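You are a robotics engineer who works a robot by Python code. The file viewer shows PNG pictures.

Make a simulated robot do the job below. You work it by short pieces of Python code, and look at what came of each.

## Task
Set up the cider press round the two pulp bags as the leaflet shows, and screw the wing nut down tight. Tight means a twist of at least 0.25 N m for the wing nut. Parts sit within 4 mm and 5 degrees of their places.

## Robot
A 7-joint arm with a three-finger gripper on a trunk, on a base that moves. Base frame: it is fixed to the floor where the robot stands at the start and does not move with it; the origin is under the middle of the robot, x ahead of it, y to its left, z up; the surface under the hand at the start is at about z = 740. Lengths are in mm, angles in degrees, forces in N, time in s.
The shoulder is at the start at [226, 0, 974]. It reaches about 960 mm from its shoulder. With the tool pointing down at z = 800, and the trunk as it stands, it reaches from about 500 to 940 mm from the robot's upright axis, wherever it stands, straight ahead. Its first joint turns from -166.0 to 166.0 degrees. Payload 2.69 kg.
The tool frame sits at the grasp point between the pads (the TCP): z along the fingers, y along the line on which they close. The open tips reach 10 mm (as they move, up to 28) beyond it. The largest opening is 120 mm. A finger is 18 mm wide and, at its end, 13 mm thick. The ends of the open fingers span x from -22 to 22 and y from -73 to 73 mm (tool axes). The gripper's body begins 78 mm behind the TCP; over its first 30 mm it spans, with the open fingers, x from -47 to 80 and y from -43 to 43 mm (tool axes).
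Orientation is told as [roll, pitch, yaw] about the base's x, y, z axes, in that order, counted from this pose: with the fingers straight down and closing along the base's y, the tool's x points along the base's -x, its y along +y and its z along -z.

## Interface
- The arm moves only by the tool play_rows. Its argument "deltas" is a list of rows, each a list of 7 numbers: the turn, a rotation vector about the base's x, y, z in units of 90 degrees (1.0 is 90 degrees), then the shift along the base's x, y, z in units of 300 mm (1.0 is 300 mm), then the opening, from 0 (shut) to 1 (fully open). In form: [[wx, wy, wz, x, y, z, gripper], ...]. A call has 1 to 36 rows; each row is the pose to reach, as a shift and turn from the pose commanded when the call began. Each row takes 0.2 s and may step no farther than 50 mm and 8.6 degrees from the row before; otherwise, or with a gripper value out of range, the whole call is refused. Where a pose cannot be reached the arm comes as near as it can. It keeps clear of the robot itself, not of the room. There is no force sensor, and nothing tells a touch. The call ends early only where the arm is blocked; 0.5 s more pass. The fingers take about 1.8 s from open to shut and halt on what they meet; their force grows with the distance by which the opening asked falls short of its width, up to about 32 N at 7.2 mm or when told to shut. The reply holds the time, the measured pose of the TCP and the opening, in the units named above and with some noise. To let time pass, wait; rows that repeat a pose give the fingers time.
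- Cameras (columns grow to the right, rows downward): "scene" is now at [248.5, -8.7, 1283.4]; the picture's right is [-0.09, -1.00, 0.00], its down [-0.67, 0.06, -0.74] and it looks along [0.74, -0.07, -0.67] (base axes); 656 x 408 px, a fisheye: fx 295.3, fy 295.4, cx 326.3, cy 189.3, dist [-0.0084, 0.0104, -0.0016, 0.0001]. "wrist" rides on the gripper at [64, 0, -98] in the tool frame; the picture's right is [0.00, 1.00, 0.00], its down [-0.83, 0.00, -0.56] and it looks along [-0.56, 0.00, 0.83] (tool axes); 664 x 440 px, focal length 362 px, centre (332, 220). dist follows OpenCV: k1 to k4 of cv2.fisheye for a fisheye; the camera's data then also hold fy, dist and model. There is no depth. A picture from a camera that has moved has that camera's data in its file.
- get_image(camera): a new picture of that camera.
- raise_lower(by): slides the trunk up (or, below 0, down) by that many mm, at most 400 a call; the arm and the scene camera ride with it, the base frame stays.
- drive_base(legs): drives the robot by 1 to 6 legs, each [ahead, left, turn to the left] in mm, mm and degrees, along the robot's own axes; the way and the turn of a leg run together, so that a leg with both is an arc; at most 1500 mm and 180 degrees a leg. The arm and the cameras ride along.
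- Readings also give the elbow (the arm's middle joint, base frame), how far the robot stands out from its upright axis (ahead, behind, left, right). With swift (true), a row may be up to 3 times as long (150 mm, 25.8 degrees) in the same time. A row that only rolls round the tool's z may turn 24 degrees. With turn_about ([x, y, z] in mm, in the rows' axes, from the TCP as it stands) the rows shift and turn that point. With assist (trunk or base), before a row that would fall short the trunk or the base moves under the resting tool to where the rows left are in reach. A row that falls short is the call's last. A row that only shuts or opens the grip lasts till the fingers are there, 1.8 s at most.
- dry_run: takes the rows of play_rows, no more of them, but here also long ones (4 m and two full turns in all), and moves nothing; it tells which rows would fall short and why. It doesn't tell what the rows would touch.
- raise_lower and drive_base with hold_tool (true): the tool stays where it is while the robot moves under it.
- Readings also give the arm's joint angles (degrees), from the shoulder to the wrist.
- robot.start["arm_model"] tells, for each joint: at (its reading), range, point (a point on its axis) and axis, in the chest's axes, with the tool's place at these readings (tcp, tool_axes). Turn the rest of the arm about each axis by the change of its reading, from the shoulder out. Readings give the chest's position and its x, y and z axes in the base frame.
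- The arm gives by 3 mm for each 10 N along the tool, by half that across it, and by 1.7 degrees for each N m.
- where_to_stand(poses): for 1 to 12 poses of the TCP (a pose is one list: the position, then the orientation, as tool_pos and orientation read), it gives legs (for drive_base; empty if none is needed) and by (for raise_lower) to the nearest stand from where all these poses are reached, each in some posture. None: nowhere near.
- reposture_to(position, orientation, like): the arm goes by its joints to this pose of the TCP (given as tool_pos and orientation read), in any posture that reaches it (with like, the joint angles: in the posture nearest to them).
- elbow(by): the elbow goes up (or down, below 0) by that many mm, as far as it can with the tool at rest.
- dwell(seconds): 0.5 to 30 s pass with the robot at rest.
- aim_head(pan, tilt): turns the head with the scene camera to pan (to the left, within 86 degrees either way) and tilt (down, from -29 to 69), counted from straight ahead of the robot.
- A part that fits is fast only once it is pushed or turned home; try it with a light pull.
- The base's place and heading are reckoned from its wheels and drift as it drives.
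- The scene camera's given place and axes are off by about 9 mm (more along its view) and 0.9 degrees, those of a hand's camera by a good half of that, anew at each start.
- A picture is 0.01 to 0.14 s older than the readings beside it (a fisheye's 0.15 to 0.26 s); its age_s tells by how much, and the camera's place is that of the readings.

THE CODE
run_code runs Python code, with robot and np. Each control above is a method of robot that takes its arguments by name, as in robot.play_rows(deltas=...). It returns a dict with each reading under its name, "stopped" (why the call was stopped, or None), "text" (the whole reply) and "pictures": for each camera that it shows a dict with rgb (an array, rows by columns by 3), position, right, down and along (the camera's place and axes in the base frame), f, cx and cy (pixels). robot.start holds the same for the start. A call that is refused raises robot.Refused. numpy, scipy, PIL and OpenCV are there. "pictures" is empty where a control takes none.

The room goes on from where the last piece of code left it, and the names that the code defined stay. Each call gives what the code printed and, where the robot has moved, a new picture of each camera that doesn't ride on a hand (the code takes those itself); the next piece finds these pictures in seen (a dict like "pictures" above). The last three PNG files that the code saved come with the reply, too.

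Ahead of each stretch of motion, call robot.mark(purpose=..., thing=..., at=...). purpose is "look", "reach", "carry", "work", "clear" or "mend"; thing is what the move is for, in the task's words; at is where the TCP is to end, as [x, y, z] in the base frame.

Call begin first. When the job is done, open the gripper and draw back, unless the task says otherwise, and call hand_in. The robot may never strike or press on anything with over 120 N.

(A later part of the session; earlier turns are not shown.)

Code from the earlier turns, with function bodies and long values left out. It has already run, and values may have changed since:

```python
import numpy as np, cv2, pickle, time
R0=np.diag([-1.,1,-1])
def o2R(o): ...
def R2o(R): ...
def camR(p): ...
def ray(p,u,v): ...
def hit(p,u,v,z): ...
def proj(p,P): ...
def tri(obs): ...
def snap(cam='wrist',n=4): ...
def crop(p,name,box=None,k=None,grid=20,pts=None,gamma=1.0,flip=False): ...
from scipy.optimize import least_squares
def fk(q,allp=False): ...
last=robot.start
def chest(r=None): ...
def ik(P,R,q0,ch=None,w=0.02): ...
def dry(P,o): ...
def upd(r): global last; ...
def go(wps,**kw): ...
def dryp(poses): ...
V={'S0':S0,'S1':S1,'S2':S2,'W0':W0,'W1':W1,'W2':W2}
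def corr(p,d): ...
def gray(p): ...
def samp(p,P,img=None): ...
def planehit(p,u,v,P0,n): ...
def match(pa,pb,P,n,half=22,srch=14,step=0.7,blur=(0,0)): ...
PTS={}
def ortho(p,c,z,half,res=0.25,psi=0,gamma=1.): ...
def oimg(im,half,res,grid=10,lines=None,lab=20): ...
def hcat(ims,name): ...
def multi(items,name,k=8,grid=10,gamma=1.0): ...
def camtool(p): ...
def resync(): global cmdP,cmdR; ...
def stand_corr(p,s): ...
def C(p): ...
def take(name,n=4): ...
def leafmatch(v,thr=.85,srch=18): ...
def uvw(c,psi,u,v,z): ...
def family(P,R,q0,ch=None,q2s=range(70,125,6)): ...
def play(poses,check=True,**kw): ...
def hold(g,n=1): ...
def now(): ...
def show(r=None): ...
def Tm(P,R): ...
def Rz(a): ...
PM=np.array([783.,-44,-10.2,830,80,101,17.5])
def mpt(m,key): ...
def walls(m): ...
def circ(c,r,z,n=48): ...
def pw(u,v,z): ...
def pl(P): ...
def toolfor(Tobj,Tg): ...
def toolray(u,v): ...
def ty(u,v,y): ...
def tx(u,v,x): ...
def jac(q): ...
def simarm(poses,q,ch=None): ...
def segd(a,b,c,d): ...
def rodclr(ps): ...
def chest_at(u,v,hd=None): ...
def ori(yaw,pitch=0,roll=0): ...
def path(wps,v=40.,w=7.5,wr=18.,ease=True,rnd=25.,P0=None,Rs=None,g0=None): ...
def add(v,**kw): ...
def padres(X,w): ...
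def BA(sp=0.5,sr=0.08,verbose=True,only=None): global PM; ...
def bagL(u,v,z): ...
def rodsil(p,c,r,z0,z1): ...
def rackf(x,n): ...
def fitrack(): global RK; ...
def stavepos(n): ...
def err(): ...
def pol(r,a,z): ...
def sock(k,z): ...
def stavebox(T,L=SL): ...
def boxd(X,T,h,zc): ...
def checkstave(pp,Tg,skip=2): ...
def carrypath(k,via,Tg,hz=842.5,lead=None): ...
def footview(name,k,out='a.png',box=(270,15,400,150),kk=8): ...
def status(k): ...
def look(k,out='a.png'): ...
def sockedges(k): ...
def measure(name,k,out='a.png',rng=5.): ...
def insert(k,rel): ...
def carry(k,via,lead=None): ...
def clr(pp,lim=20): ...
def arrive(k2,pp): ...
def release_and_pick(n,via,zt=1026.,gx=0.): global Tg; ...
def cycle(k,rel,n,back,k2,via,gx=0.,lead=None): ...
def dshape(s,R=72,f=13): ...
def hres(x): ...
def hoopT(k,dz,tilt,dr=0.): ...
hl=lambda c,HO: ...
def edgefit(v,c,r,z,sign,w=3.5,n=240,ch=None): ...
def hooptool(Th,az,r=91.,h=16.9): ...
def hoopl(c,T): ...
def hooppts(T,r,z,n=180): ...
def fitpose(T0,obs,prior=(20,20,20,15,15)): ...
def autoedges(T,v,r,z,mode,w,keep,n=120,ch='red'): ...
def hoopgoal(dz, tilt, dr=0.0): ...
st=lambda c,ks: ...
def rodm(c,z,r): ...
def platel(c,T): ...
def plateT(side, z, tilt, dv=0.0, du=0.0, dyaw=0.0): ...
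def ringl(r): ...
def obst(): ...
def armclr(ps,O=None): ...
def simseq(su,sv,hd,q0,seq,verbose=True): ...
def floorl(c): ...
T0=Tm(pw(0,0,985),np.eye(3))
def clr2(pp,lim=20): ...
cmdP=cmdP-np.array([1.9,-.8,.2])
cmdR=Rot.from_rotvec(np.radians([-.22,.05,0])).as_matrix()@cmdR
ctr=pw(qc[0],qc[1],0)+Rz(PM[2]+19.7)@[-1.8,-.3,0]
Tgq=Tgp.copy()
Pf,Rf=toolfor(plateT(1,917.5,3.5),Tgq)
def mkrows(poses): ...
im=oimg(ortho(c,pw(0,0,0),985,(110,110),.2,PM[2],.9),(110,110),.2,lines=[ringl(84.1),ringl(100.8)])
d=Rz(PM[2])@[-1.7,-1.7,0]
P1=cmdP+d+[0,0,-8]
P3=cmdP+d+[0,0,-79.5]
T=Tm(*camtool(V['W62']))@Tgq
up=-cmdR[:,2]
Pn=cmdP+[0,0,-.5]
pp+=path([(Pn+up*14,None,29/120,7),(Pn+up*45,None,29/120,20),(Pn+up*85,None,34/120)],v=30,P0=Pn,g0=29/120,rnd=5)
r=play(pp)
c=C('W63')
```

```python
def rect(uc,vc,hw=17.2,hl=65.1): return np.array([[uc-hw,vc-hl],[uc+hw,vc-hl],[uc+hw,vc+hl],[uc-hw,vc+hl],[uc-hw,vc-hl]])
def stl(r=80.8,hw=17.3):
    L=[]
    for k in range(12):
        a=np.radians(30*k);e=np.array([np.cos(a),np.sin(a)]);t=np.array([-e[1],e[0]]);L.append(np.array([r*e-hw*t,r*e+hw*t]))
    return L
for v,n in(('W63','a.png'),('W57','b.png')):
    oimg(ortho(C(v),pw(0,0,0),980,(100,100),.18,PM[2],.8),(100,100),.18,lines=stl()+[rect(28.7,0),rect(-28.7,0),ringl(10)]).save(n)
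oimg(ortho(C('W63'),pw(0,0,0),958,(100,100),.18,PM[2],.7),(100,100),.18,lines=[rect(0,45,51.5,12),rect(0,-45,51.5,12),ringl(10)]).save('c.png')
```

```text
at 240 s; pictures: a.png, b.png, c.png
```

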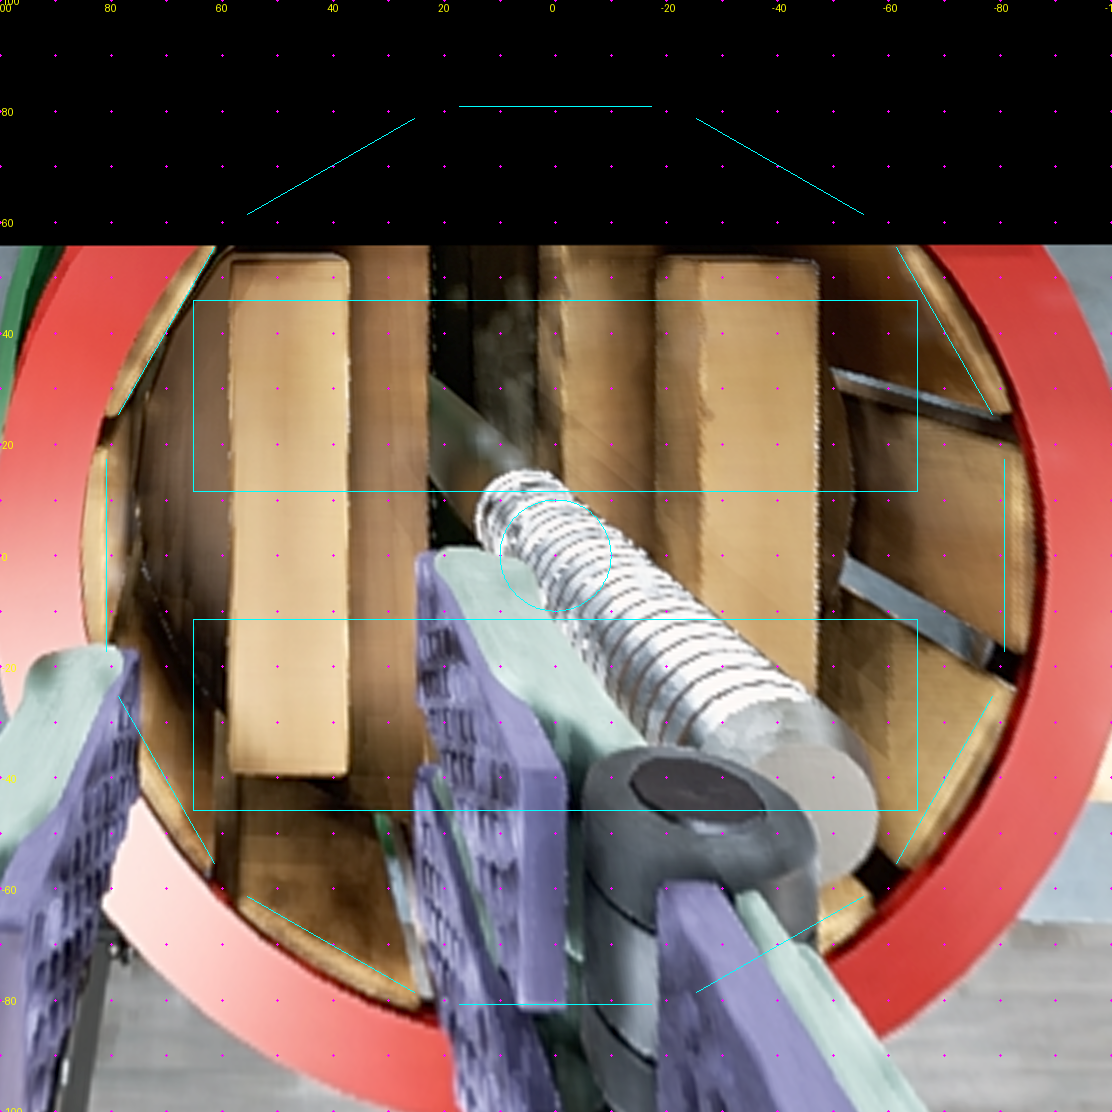

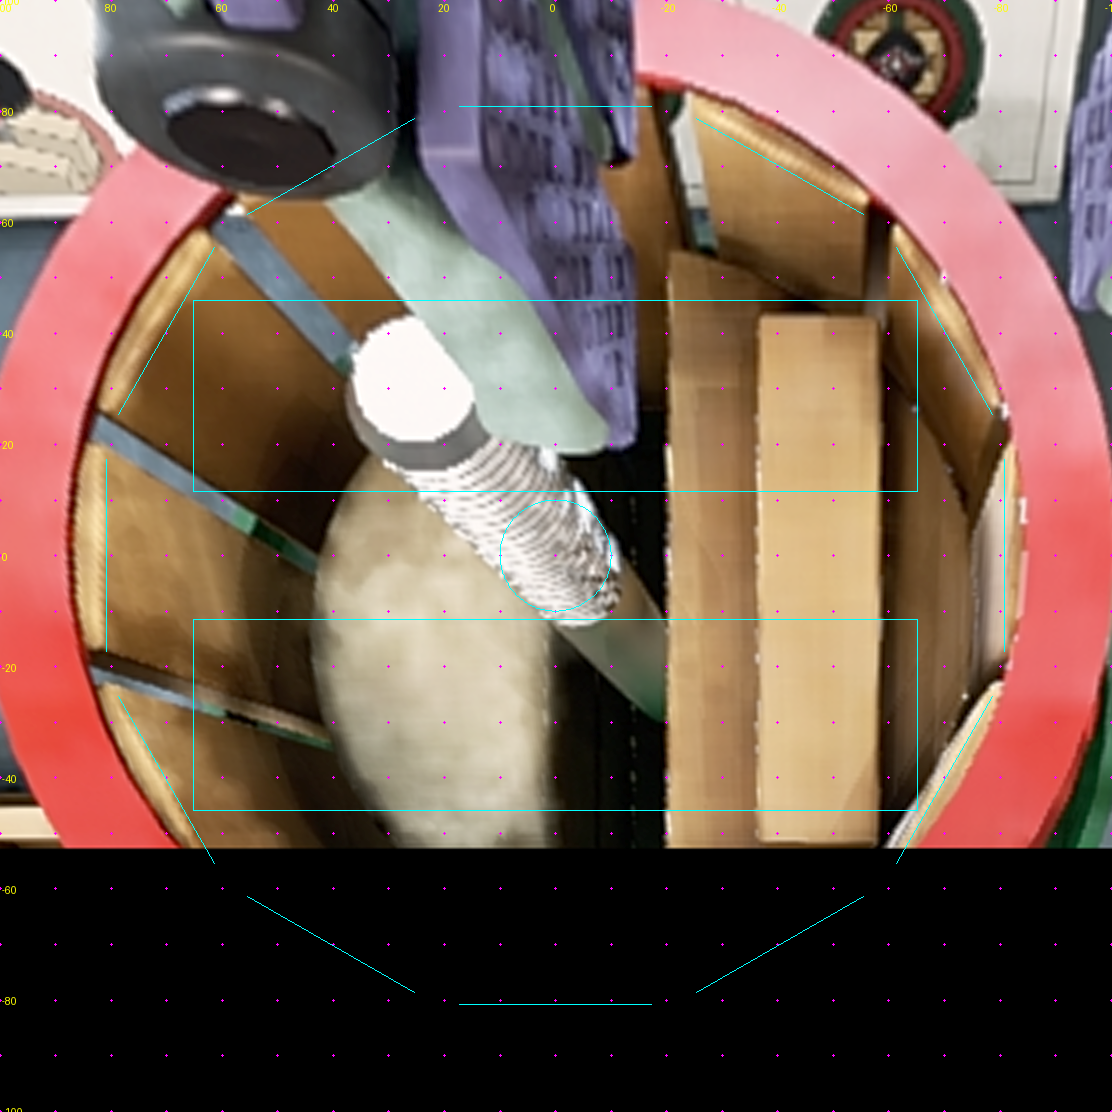

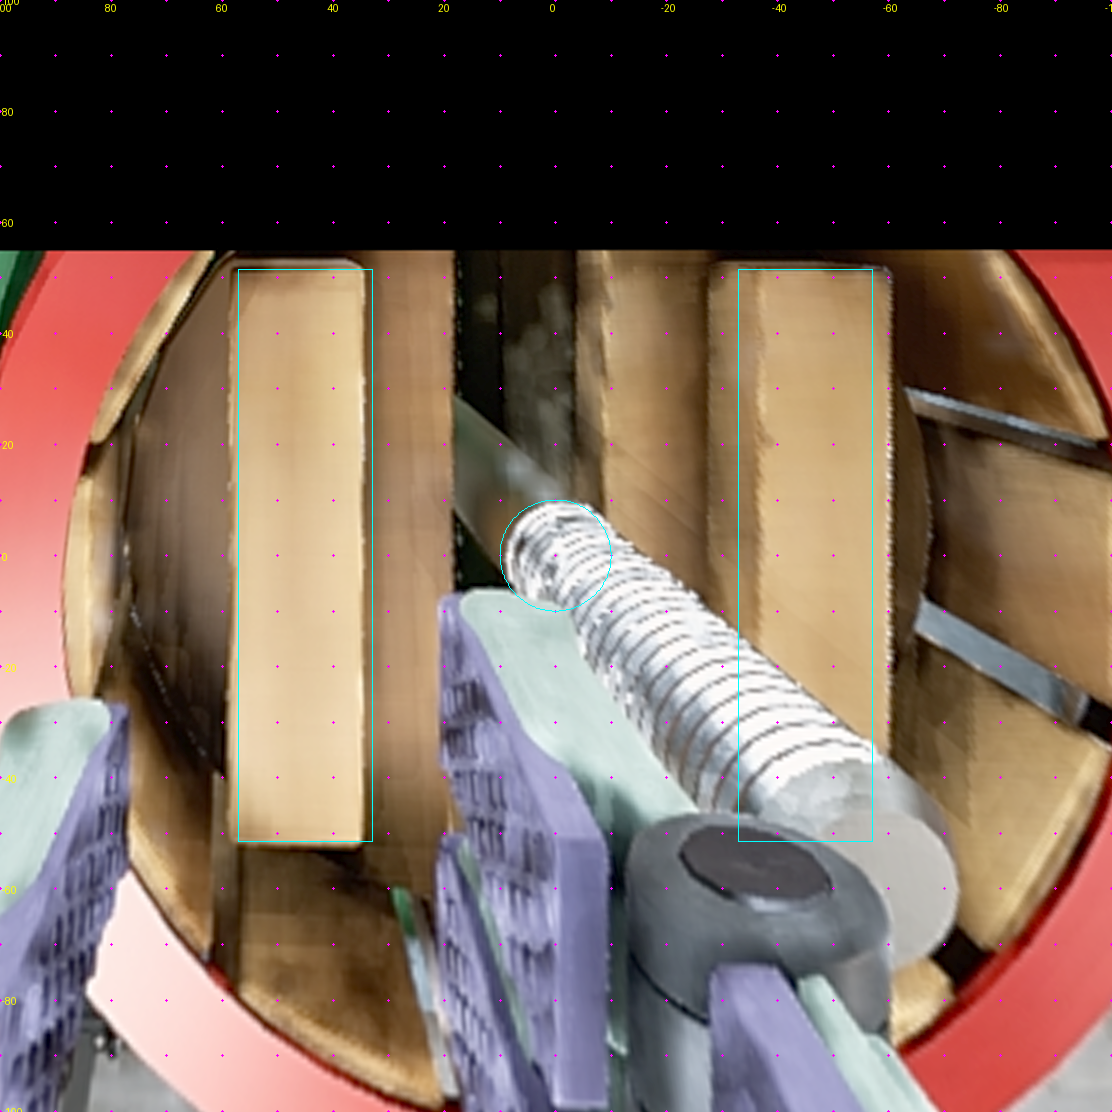

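```python
from scipy.ndimage import map_coordinates,gaussian_filter
def outline(v,ctr,psi,z=760.):
    c=C(v);res=.1;half=(85,45);im=ortho(c,ctr,z,half,res,psi).astype(float)
    s=gaussian_filter(im[...,0]-im[...,2],2)
    f=lambda u,w:map_coordinates(s,[(half[0]-u)/res,(half[1]-w)/res],order=1)
    def edge(p,d,L=4):
        t=np.linspace(-L,L,161);y=f(p[0]+t*d[0],p[1]+t*d[1]);g=-np.gradient(y);i=np.argmax(g);return p+t[i]*np.array(d),g[i]
    arc=[edge(np.array([76*np.sin(a),43-76*np.cos(a)]),np.array([np.sin(a),-np.cos(a)]))[0] for a in np.radians(np.r_[np.arange(-36,39,1.),np.arange(66,81,1.)])]
    fl=[edge(np.array([u,33.]),np.array([0,1.]))[0] for u in np.arange(-50,70,4.)]
    return np.array(arc),np.array(fl)
for v,cc,ps in(('W51',np.mean([PTS[k] for k in('pNL','pNR','pFL','pFR')],0),PM[2]+10.4),('W59',ctr,PM[2]+19.7)):
    arc,fl=outline(v,cc,ps);k=np.polyfit(fl[:,0],fl[:,1],1)
    def rs(x,n=12):
        R,g,u0=x;y0=np.polyval(k,u0)+g;th0=np.arccos(g/R);d=arc-[u0,y0];a=np.arctan2(d[:,0],-d[:,1])-np.arctan(k[0]);st=2*th0/n
        am=(np.floor(a/st)+.5)*st;return np.linalg.norm(d,axis=1)*np.cos(a-am)-R*np.cos(st/2)
    for n in(10,12,14):
        s=least_squares(rs,[76,10,0],args=(n,),loss='soft_l1',f_scale=.2);print(v,n,np.round(s.x,2).tolist(),'rms %.2f'%np.sqrt((s.fun**2).mean()))
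```

```text
W51 10 [77.22, 11.32, -0.97] rms 0.28
W51 12 [77.06, 11.34, -1.0] rms 0.11
W51 14 [76.97, 11.34, -0.99] rms 0.21
W59 10 [77.53, 11.86, -0.52] rms 0.27
W59 12 [77.5, 11.99, -0.63] rms 0.11
W59 14 [77.4, 12.01, -0.62] rms 0.23
at 240 s; pictures: none, as the robot has not moved
```

```python
kc=np.mean([pl(PTS[k]) for k in('kRN','kRF','kLN','kLF')],0);kyaw=-75.3
kd=np.array([np.cos(np.radians(kyaw+180)),np.sin(np.radians(kyaw+180)),0]);kg=kc+26*kd;print(kc,kg)
robot.mark(purpose='reach',thing='left block',at=list(map(float,pw(kg[0],kg[1],794.5))))
pp=path([(pw(12,130,1062),ori(-165),45/120),(pw(62,420,945),ori(-88),62/120),(pw(kg[0],kg[1],850),ori(kyaw),62/120,28)],v=42,w=8.2,wr=8.2,rnd=40)
clr2(pp);r=play(pp);show(r)
take('W64',4)
c=C('W64')
im1=oimg(ortho(c,pw(kc[0],kc[1],0),785,(85,50),.16,PM[2]+kyaw,1.3),(85,50),.16,lines=[rect(0,0,65.1,17.2)]);im1.save('b.png')
crop(V['W64'],'w.png',k=2,grid=20)
```

```text
[ 81.6 461.5 784.9] [ 75.  486.7 784.9]
rows 17 end q [ 32.3  95.9 -86.5 105.5 -83.4  91.7 -32.7] err 0.1 clr 25 elbow [ -69.5  155.4 1070.5]
t 243.8 w 61.6 q [32.1, 95.7, -86.8, 105.0, -83.7, 91.6, -32.7] chest z 1031.5 stop None
   cmd [934.6 412.1 850. ] [  0.    0.  -85.3] | cam-cmd [ 1.7  0.3 -0.3] [0.02, 0.0, -0.01] | read-cmd [ 1.3 -0.9 -3.1]
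at 244 s; pictures: scene, b.png, w.png
```

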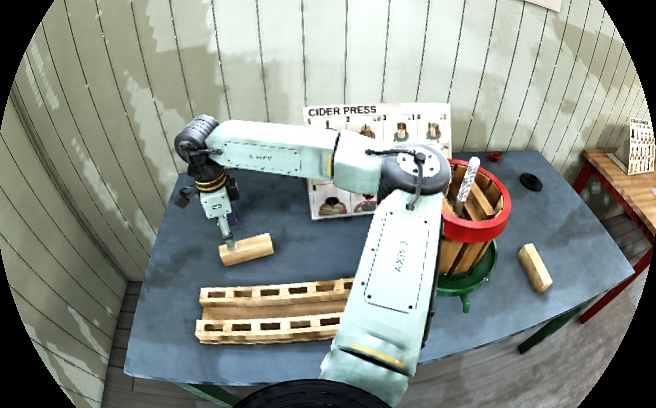

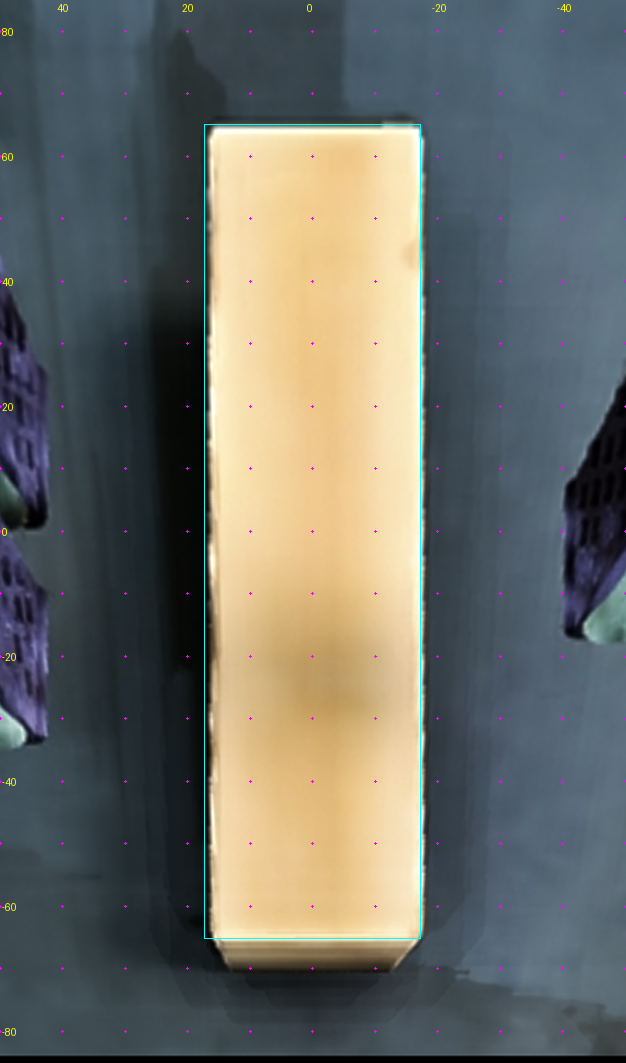

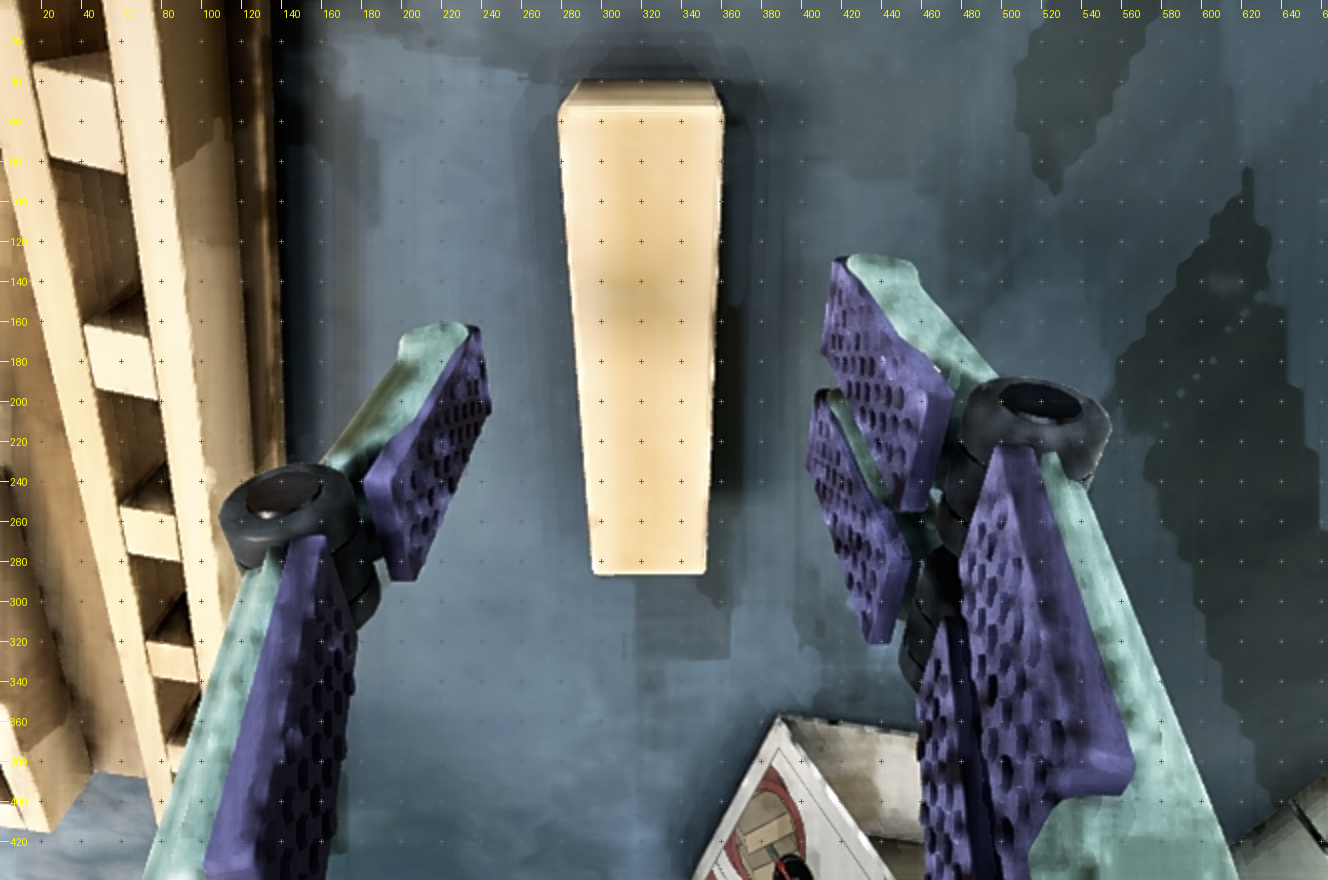

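```python
print(pl(last['elbow']))
Pc,Rc=camtool(V['W64'])
kctr=pw(kc[0],kc[1],0)+Rz(PM[2]+kyaw)@[-.5,-.5,0]
goal=cmdP+(kctr+Rz(PM[2]+kyaw)@[-26,0,0]+[0,0,795]-Pc);print(goal-cmdP)
pp=path([(goal,ori(kyaw),50/120)],v=16);clr2(pp,-50)
take('S64',4)
c=C('S64');E=np.array(last['elbow']);n=E-c['position'];n/=np.linalg.norm(n);a=np.cross(n,[0,0,1]);a/=np.linalg.norm(a);b=np.cross(n,a);t=np.linspace(0,6.3,60)[:,None]
crop(V['S64'],'s.png',(300,100,540,340),k=4,grid=0,pts=[proj(c,E+r*(a*np.cos(t)+b*np.sin(t))) for r in(60,85)])
```

```text
[ -71.1  156.8 1068.3]
[ -2.2   0.2 -54.7]
rows 5 end q [ 32.3  92.  -91.6 106.6 -88.5  87.9 -31.9] err 0.1 clr 3 elbow [ -67.5  153.3 1043.3]
at 244 s; pictures: s.png
```

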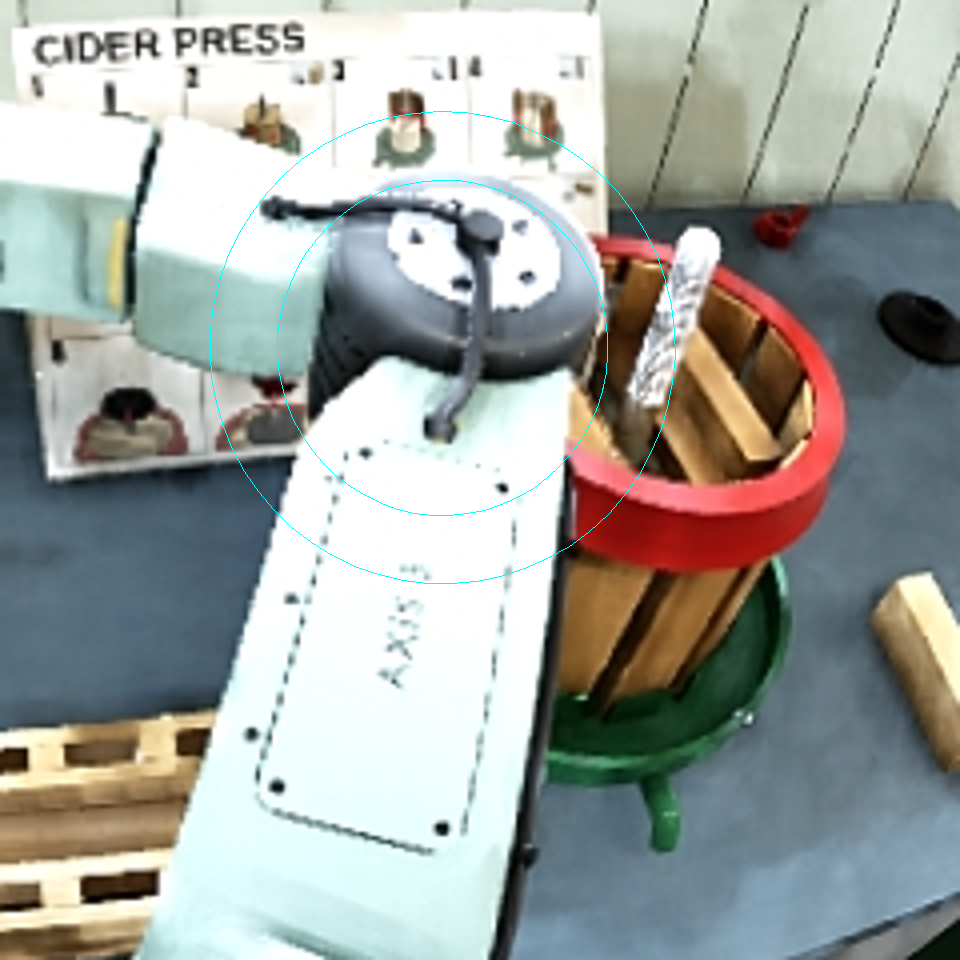

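```python
robot.mark(purpose='reach',thing='left block',at=list(map(float,goal)))
r=play(pp+[(goal,ori(kyaw),0)]);show(r);print(pl(r['elbow']))
take('W65',4)
def blockl(c,T,full=False):
    q=rect(0,0,65.1,17.2);q=np.concatenate([np.linspace(q[i],q[i+1],8) for i in range(4)])
    return [proj(c,(T@np.c_[q,np.full(len(q),z),np.ones(len(q))].T).T[:,:3]) for z in((0,-43) if full else (0,))]
Tk0=Tm(kctr+[0,0,785],Rz(PM[2]+kyaw))
Tgk=np.linalg.inv(Tm(*camtool(V['W65'])))@Tk0;print(np.round(Tgk[:3,3],1))
Tgk=Tm(np.array([-26.,0,10]),R0.T)
crop(V['W65'],'w.png',k=2,grid=0,pts=blockl(C('W65'),Tm(*camtool(V['W65']))@Tgk))
```

```text
t 246.1 w 34.0 q [32.2, 92.1, -91.9, 106.2, -88.6, 87.6, -31.9] chest z 1031.5 stop None
   cmd [932.3 412.2 795.3] [  0.    0.  -85.3] | cam-cmd [ 0.9 -0.5 -1.4] [-0.03, 0.01, -0.15] | read-cmd [ 2.4 -0.4 -1.5]
[ -66.6  156.7 1041.3]
[-25.3   1.    8.9]
at 246 s; pictures: scene, w.png
```

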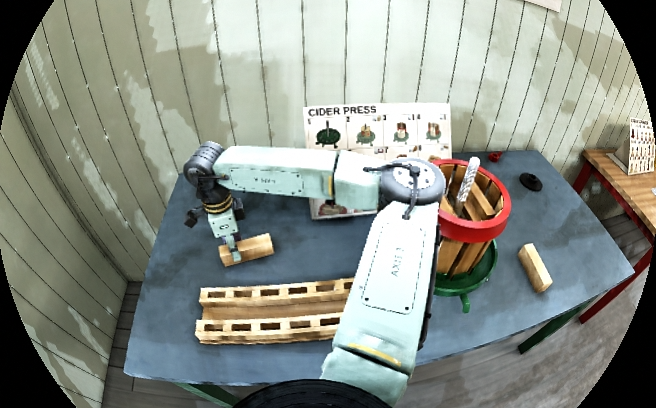

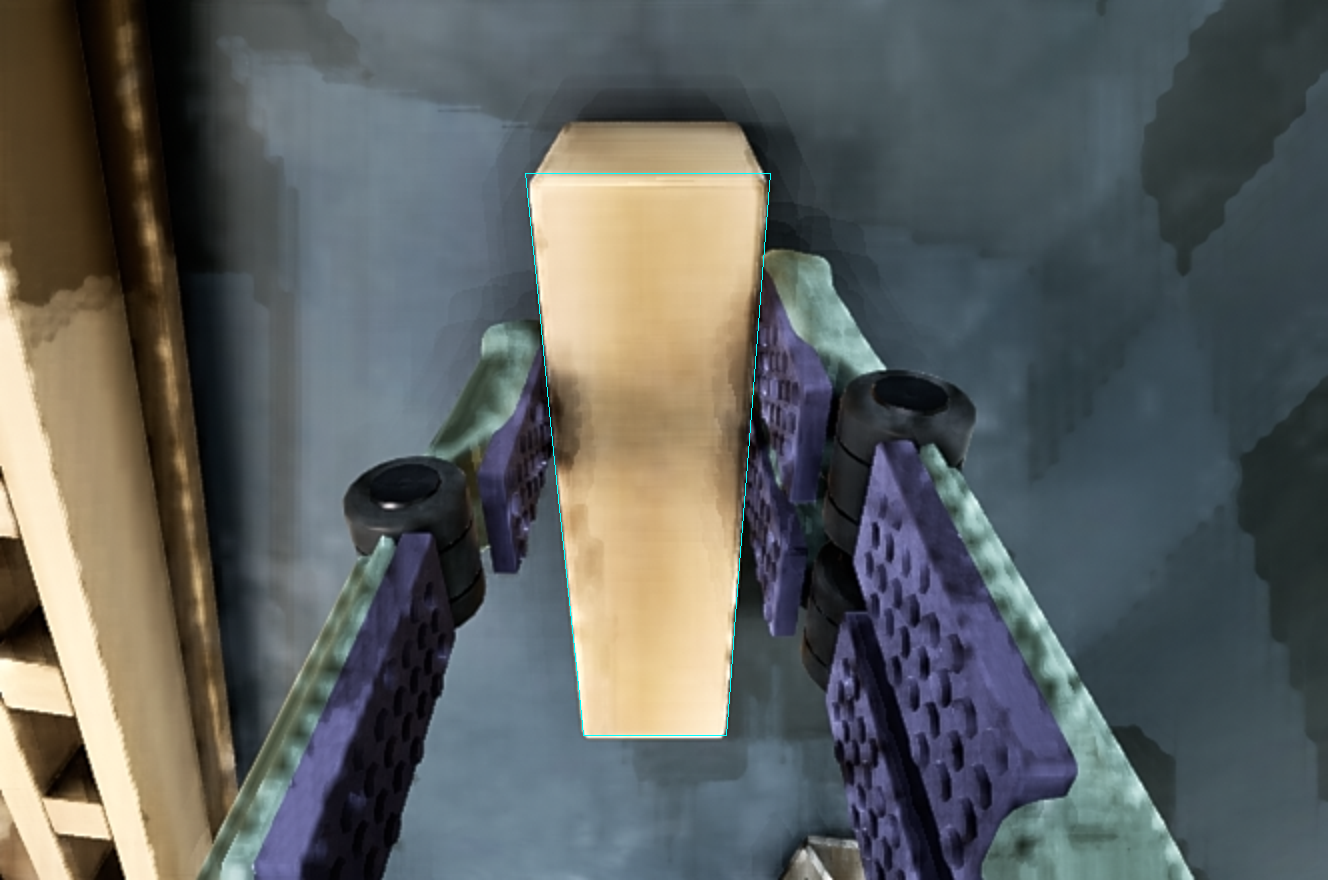

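```python
Tgk=Tm(np.array([-26.6,0,10]),R0.T)
def blockT(u,v,zb,yaw): return Tm(pw(u,v,zb+43),Rz(PM[2]+yaw))
Pa,Ra=toolfor(blockT(31.5,1,994,-90),Tgk);print(pl(Pa),R2o(Ra))
Pf,_=toolfor(blockT(29,0,959,-90),Tgk)
robot.mark(purpose='carry',thing='left block',at=list(map(float,Pf)))
pp=path([(cmdP+[0,0,40],None,0,22),(pw(74,478,950),None,0),(pw(58,330,1055),ori(-83),0),(pw(42,110,1058),Ra,0),(Pa,Ra,0,20)],v=40,w=8.2,wr=8.2,rnd=35)
o=simarm(pp,last['joint angles']);print([int(armclr(x[2])) for x in o])
clr2(pp,0);r=play(pp);show(r)
take('W66',4);take('S66',4)
c=C('W66');T=Tm(*camtool(V['W66']))@Tgk;print(pl(T[:3,3]))
crop(V['W66'],'w.png',k=2,grid=0,pts=blockl(c,T)+hoopl(c,T0)[:2]+list(rodsil(c,pw(0,0,0)[:2],10,920,1052)))
oimg(ortho(c,pw(0,0,0),980,(110,110),.2,PM[2],.9),(110,110),.2,lines=stl()+[rect(*pl(T[:3,3])[:2]),ringl(10)]).save('a.png')
```

```text
[  31.5   27.6 1047. ] [   0.    0. -100.]
[7, 16, 28, 44, 60, 69, 75, 82, 91, 98, 101, 103, 108, 114, 127, 127, 124, 122, 119, 118, 117]
rows 21 end q [ 78.  102.4 -65.   87.1 -77.6 115.  -76.8] err 0.0 clr 7 elbow [ -67.8  153.3 1049.5]
t 250.8 w 34.0 q [80.3, 108.1, -71.3, 87.1, -71.9, 108.6, -78.4] chest z 1031.3 stop None
   cmd [ 812.3  -32.5 1047. ] [   0.    0. -100.] | cam-cmd [ 2.1 -1.5 -1.5] [-0.01, -0.12, -0.05] | read-cmd [ 1.7 -0.7 -1.3]
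[  33.8   -0.1 1035.5]
at 251 s; pictures: scene, w.png, a.png
```

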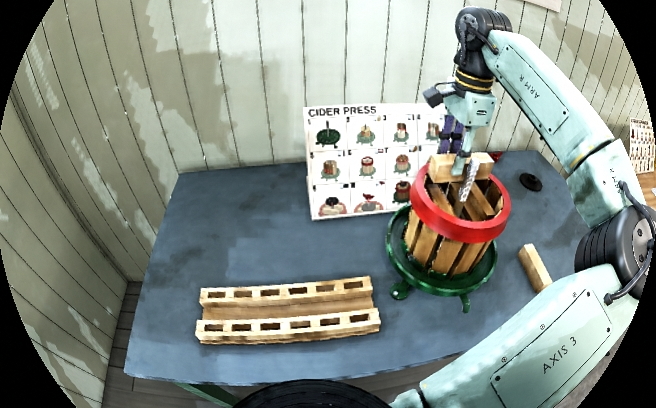

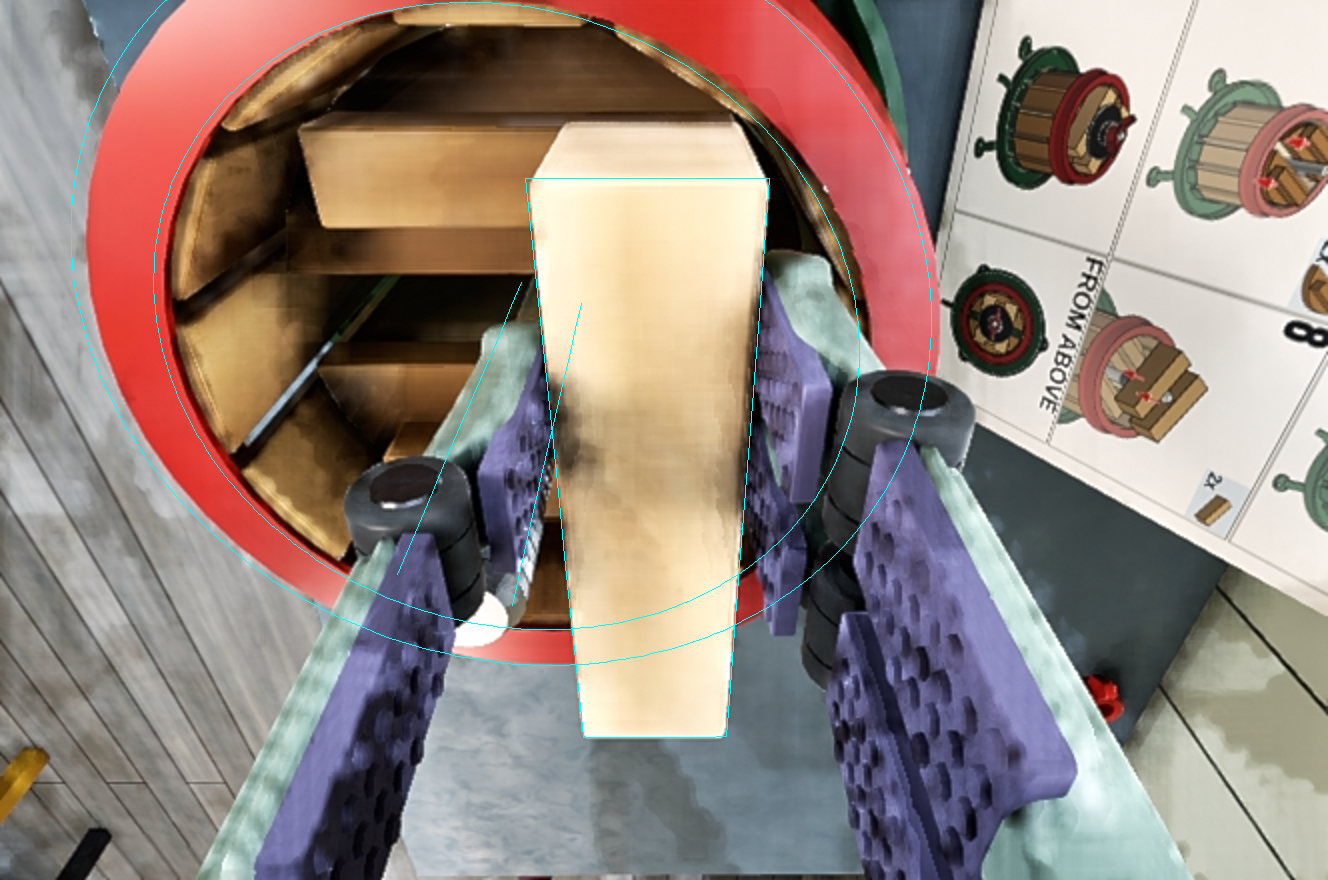

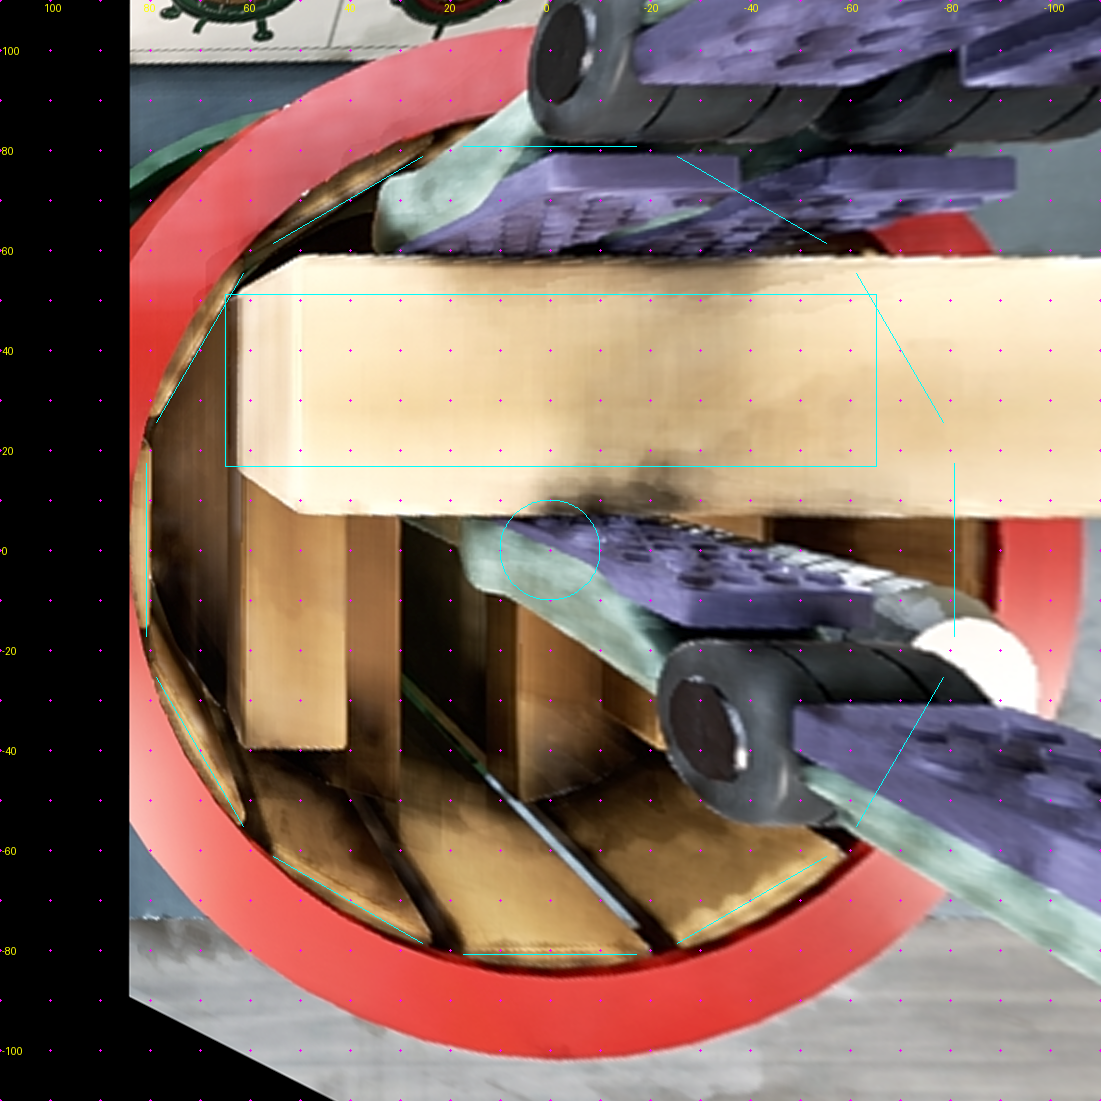

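```python
def hoopfit(v,z0=985.,show_=None):
    c=C(v);im=V[v]['rgb'].astype(float);s=gaussian_filter((im[...,0]-np.maximum(im[...,1],im[...,2])-0.9*np.maximum(im[...,1]-im[...,2],0))/(im[...,0]+25),.7)
    H,W=s.shape;obs=[]
    x=np.array([0,0,z0])
    for it,L in enumerate((5,2.5,2)):
        obs=[]
        for a in np.radians(np.arange(0,360,3.)):
            e=np.array([np.cos(a),np.sin(a)]);cam=pl(c['position'])
            for r,sg in((100.8,-1),(84.1,1)):
                k=(x[:2]+r*e-cam[:2])@e/(cam[2]-x[2])
                if r>90 and k<0.25: continue     # flared wall shows
                if r<90 and k>0.1: continue      # inner face of the flange shows
                t=np.linspace(-L,L,61);P=np.array([pw(*(x[:2]+(r+q)*e),x[2]) for q in t]);uv=proj(c,P)
                if not np.isfinite(uv).all() or (uv<2).any() or (uv[:,0]>W-3).any() or (uv[:,1]>H-3).any(): continue
                y=map_coordinates(s,[uv[:,1],uv[:,0]],order=1);g=sg*np.gradient(y);i=np.argmax(g)
                yi,yo=(y[:8].mean(),y[-8:].mean()) if sg<0 else (y[-8:].mean(),y[:8].mean())
                if yi<.12 or yo>yi-.1 or yo>.12 or i in(0,60): continue
                obs.append((r,uv[i]))
        rs=lambda x:np.r_[[np.linalg.norm(pl(hit(c,*q,x[2]))[:2]-x[:2])-r for r,q in obs],(x[2]-z0)*.1]
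        f=least_squares(rs,x,loss='cauchy',f_scale=.25);x=f.x
    print(v,'hoop',np.round(x,2).tolist(),'n',len(obs),'mad %.2f'%np.median(abs(f.fun)))
    if show_: crop(V[v],show_,k=2,grid=0,pts=[q for r,q in obs]+hoopl(c,Tm(pw(*x),np.eye(3)))[:2]+list(rodsil(c,pw(x[0],x[1],0)[:2],10,920,1052))+[proj(c,circ(pw(x[0],x[1],0)[:2],7.3,x[2]+73,60))])
    return x
for v in('W53','W55','W56','W57','W61','W62','W63'): hoopfit(v)
hx=hoopfit('W66',show_='w.png')
```

```text
W53 hoop [0.82, -0.4, 985.27] n 51 mad 0.15
W55 hoop [-0.37, 0.94, 984.13] n 40 mad 0.12
W56 hoop [-0.5, 1.04, 984.66] n 40 mad 0.12
W57 hoop [1.33, 0.23, 986.14] n 54 mad 0.21
W61 hoop [1.31, 0.71, 984.77] n 46 mad 0.17
W62 hoop [1.04, -0.33, 984.03] n 42 mad 0.22
W63 hoop [0.86, 0.59, 985.01] n 56 mad 0.14
W66 hoop [2.48, -0.26, 984.28] n 71 mad 0.15
at 251 s; pictures: w.png
```

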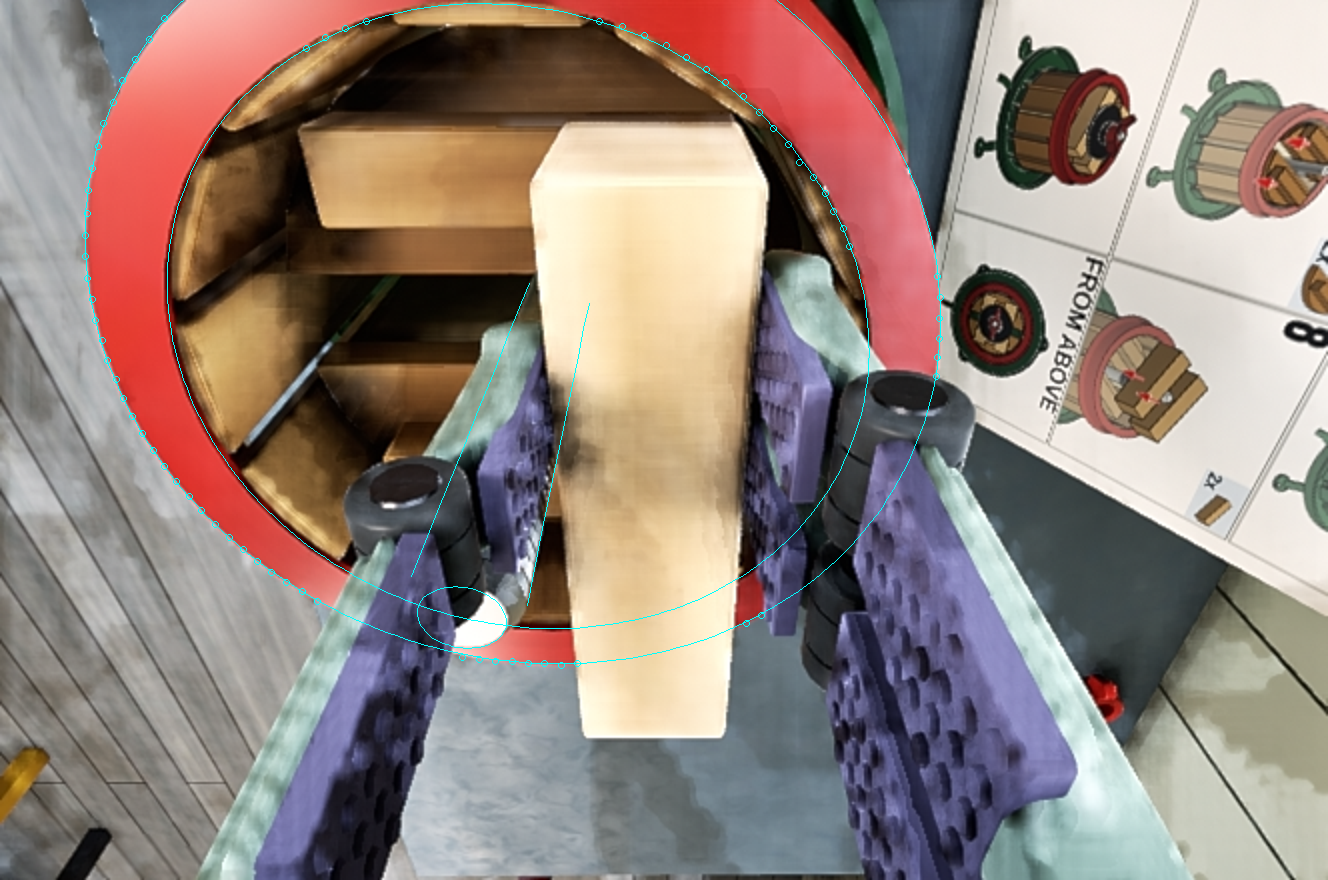

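```python
d=Rz(PM[2])@[-2.7,-.2,0]
P1=cmdP+d+[0,0,-5];P3=cmdP+d+[0,0,-33]
robot.mark(purpose='carry',thing='left block',at=list(map(float,P3)))
pp=path([(P1,None,0,4),(P1+[0,0,-10],None,0,4),(P3+[0,0,6],None,0,7),(P3,None,0,3)],v=6,rnd=2)
clr2(pp);r=play(pp);show(r)
take('W67',4)
c=C('W67');T=Tm(*camtool(V['W67']))@Tgk;hx=hoopfit('W67');print(pl(T[:3,3])-hx)
crop(V['W67'],'w.png',k=2,grid=0,pts=blockl(c,T)+hoopl(c,Tm(pw(*hx),np.eye(3)))[:2])
```

```text
rows 10 end q [ 81.9 105.6 -72.7  91.  -73.4 106.3 -77.5] err 0.1 clr 104 elbow [-313.   -13.7 1138.4]
t 253.3 w 34.0 q [82.4, 107.1, -74.6, 91.2, -72.1, 104.2, -77.8] chest z 1033.3 stop None
   cmd [ 809.6  -32.3 1014. ] [   0.    0. -100.] | cam-cmd [ 1.2 -0.9 -0.7] [0.08, -0.01, -0.04] | read-cmd [ 1.5 -0.5 -1.8]
W67 hoop [1.5, 0.33, 985.01] n 65 mad 0.20
[28.6 -0.2 18.3]
at 253 s; pictures: scene, w.png
```

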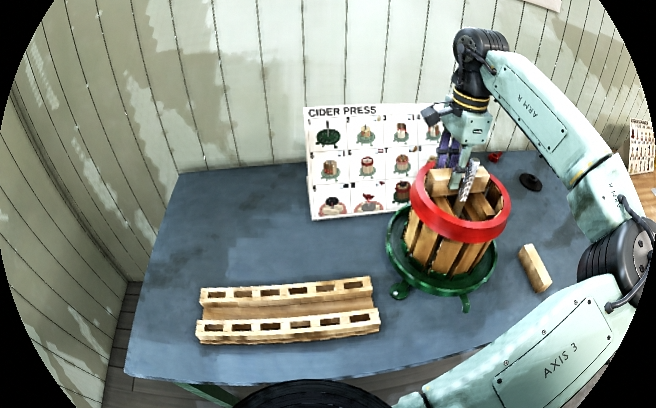

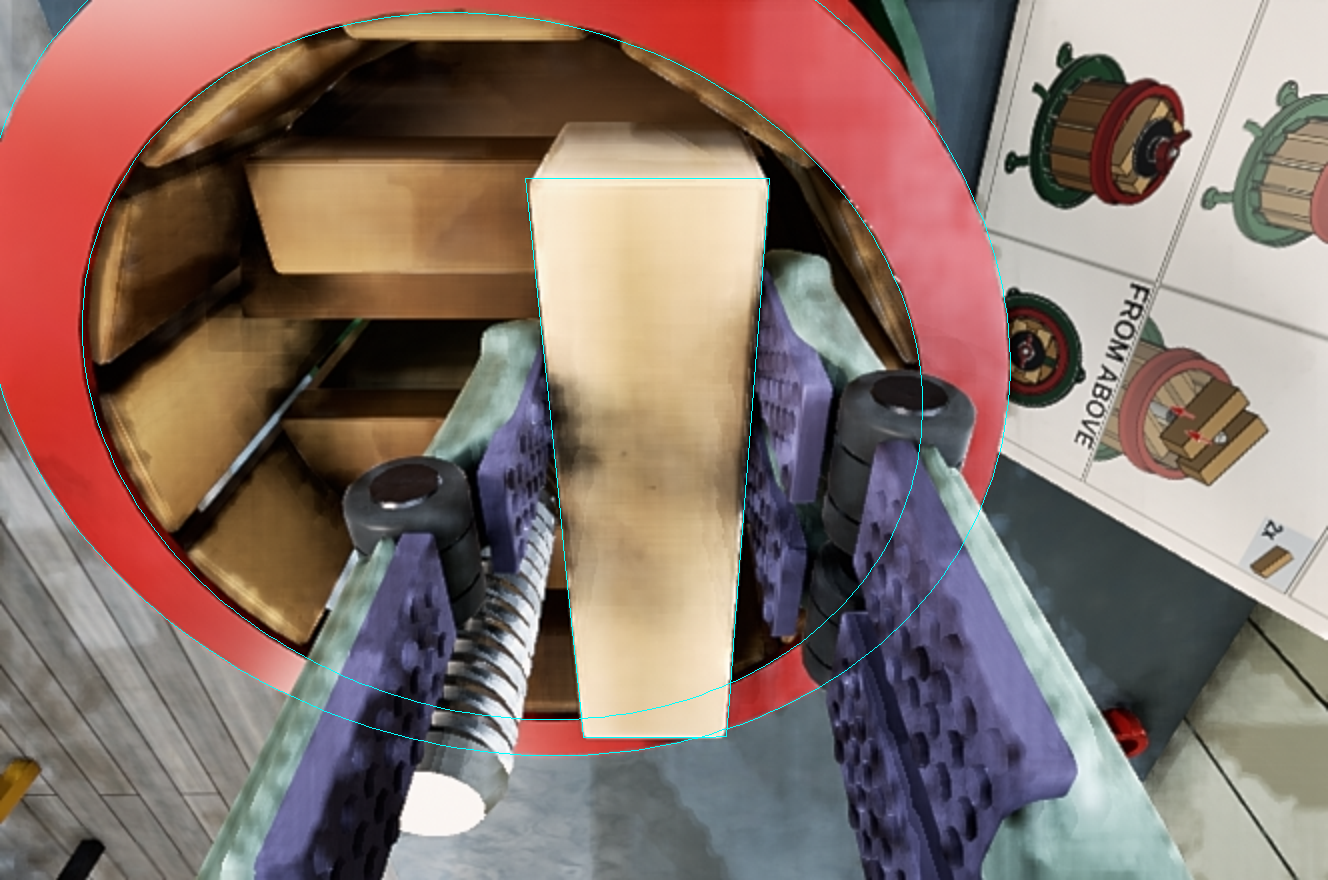

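```python
r=play(path([(cmdP+[0,0,-2.2],None,0)],v=2.5));show(r)
take('W68',2);hx=hoopfit('W68');T=Tm(*camtool(V['W68']))@Tgk;rel=pl(T[:3,3])-hx;print(rel)
if rel[2]>16.6:
    Pn=cmdP+[0,0,1]
    robot.mark(purpose='clear',thing='left block',at=list(map(float,Pn+[0,0,90])))
    pp=[(Pn,cmdR.copy(),42/120)]*2+path([(Pn+[0,0,25],None,42/120,14),(Pn+[0,0,92],None,48/120)],v=30,P0=Pn,g0=42/120,rnd=5)
    clr2(pp);r=play(pp);show(r)
    take('W69',4);take('S69',4);hx=hoopfit('W69');c=C('W69')
    crop(V['W69'],'w.png',k=2,grid=0,pts=blockl(c,blockT(hx[0]+28.6,hx[1],hx[2]+17.5-43,-90))+hoopl(c,Tm(pw(*hx),np.eye(3)))[:2])
```

```text
t 253.6 w 34.0 q [82.4, 107.0, -74.7, 91.3, -72.2, 104.2, -77.7] chest z 1033.3 stop None
   cmd [ 809.6  -32.3 1011.8] [   0.    0. -100.] | cam-cmd [ 1.9 -0.5  0.5] [-0.01, -0.01, 0.01] | read-cmd [ 1.7 -0.3 -2.4]
W68 hoop [2.31, 0.72, 985.31] n 66 mad 0.15
[28.4 -0.1 17. ]
rows 8 end q [ 79.4 114.3 -69.9  80.7 -67.4 112.  -81.3] err 0.1 clr 106 elbow [-316.4  -12.6 1148.1]
t 255.9 w 47.5 q [78.9, 114.1, -70.1, 80.3, -67.8, 111.9, -81.2] chest z 1033.2 stop None
   cmd [ 809.6  -32.3 1104.8] [   0.    0. -100.] | cam-cmd [ 1.3 -1.1 -0.2] [0.05, -0.11, 0.06] | read-cmd [ 1.9 -0.4 -1.1]
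W69 hoop [1.35, 0.34, 985.78] n 75 mad 0.14
at 256 s; pictures: scene, w.png
```

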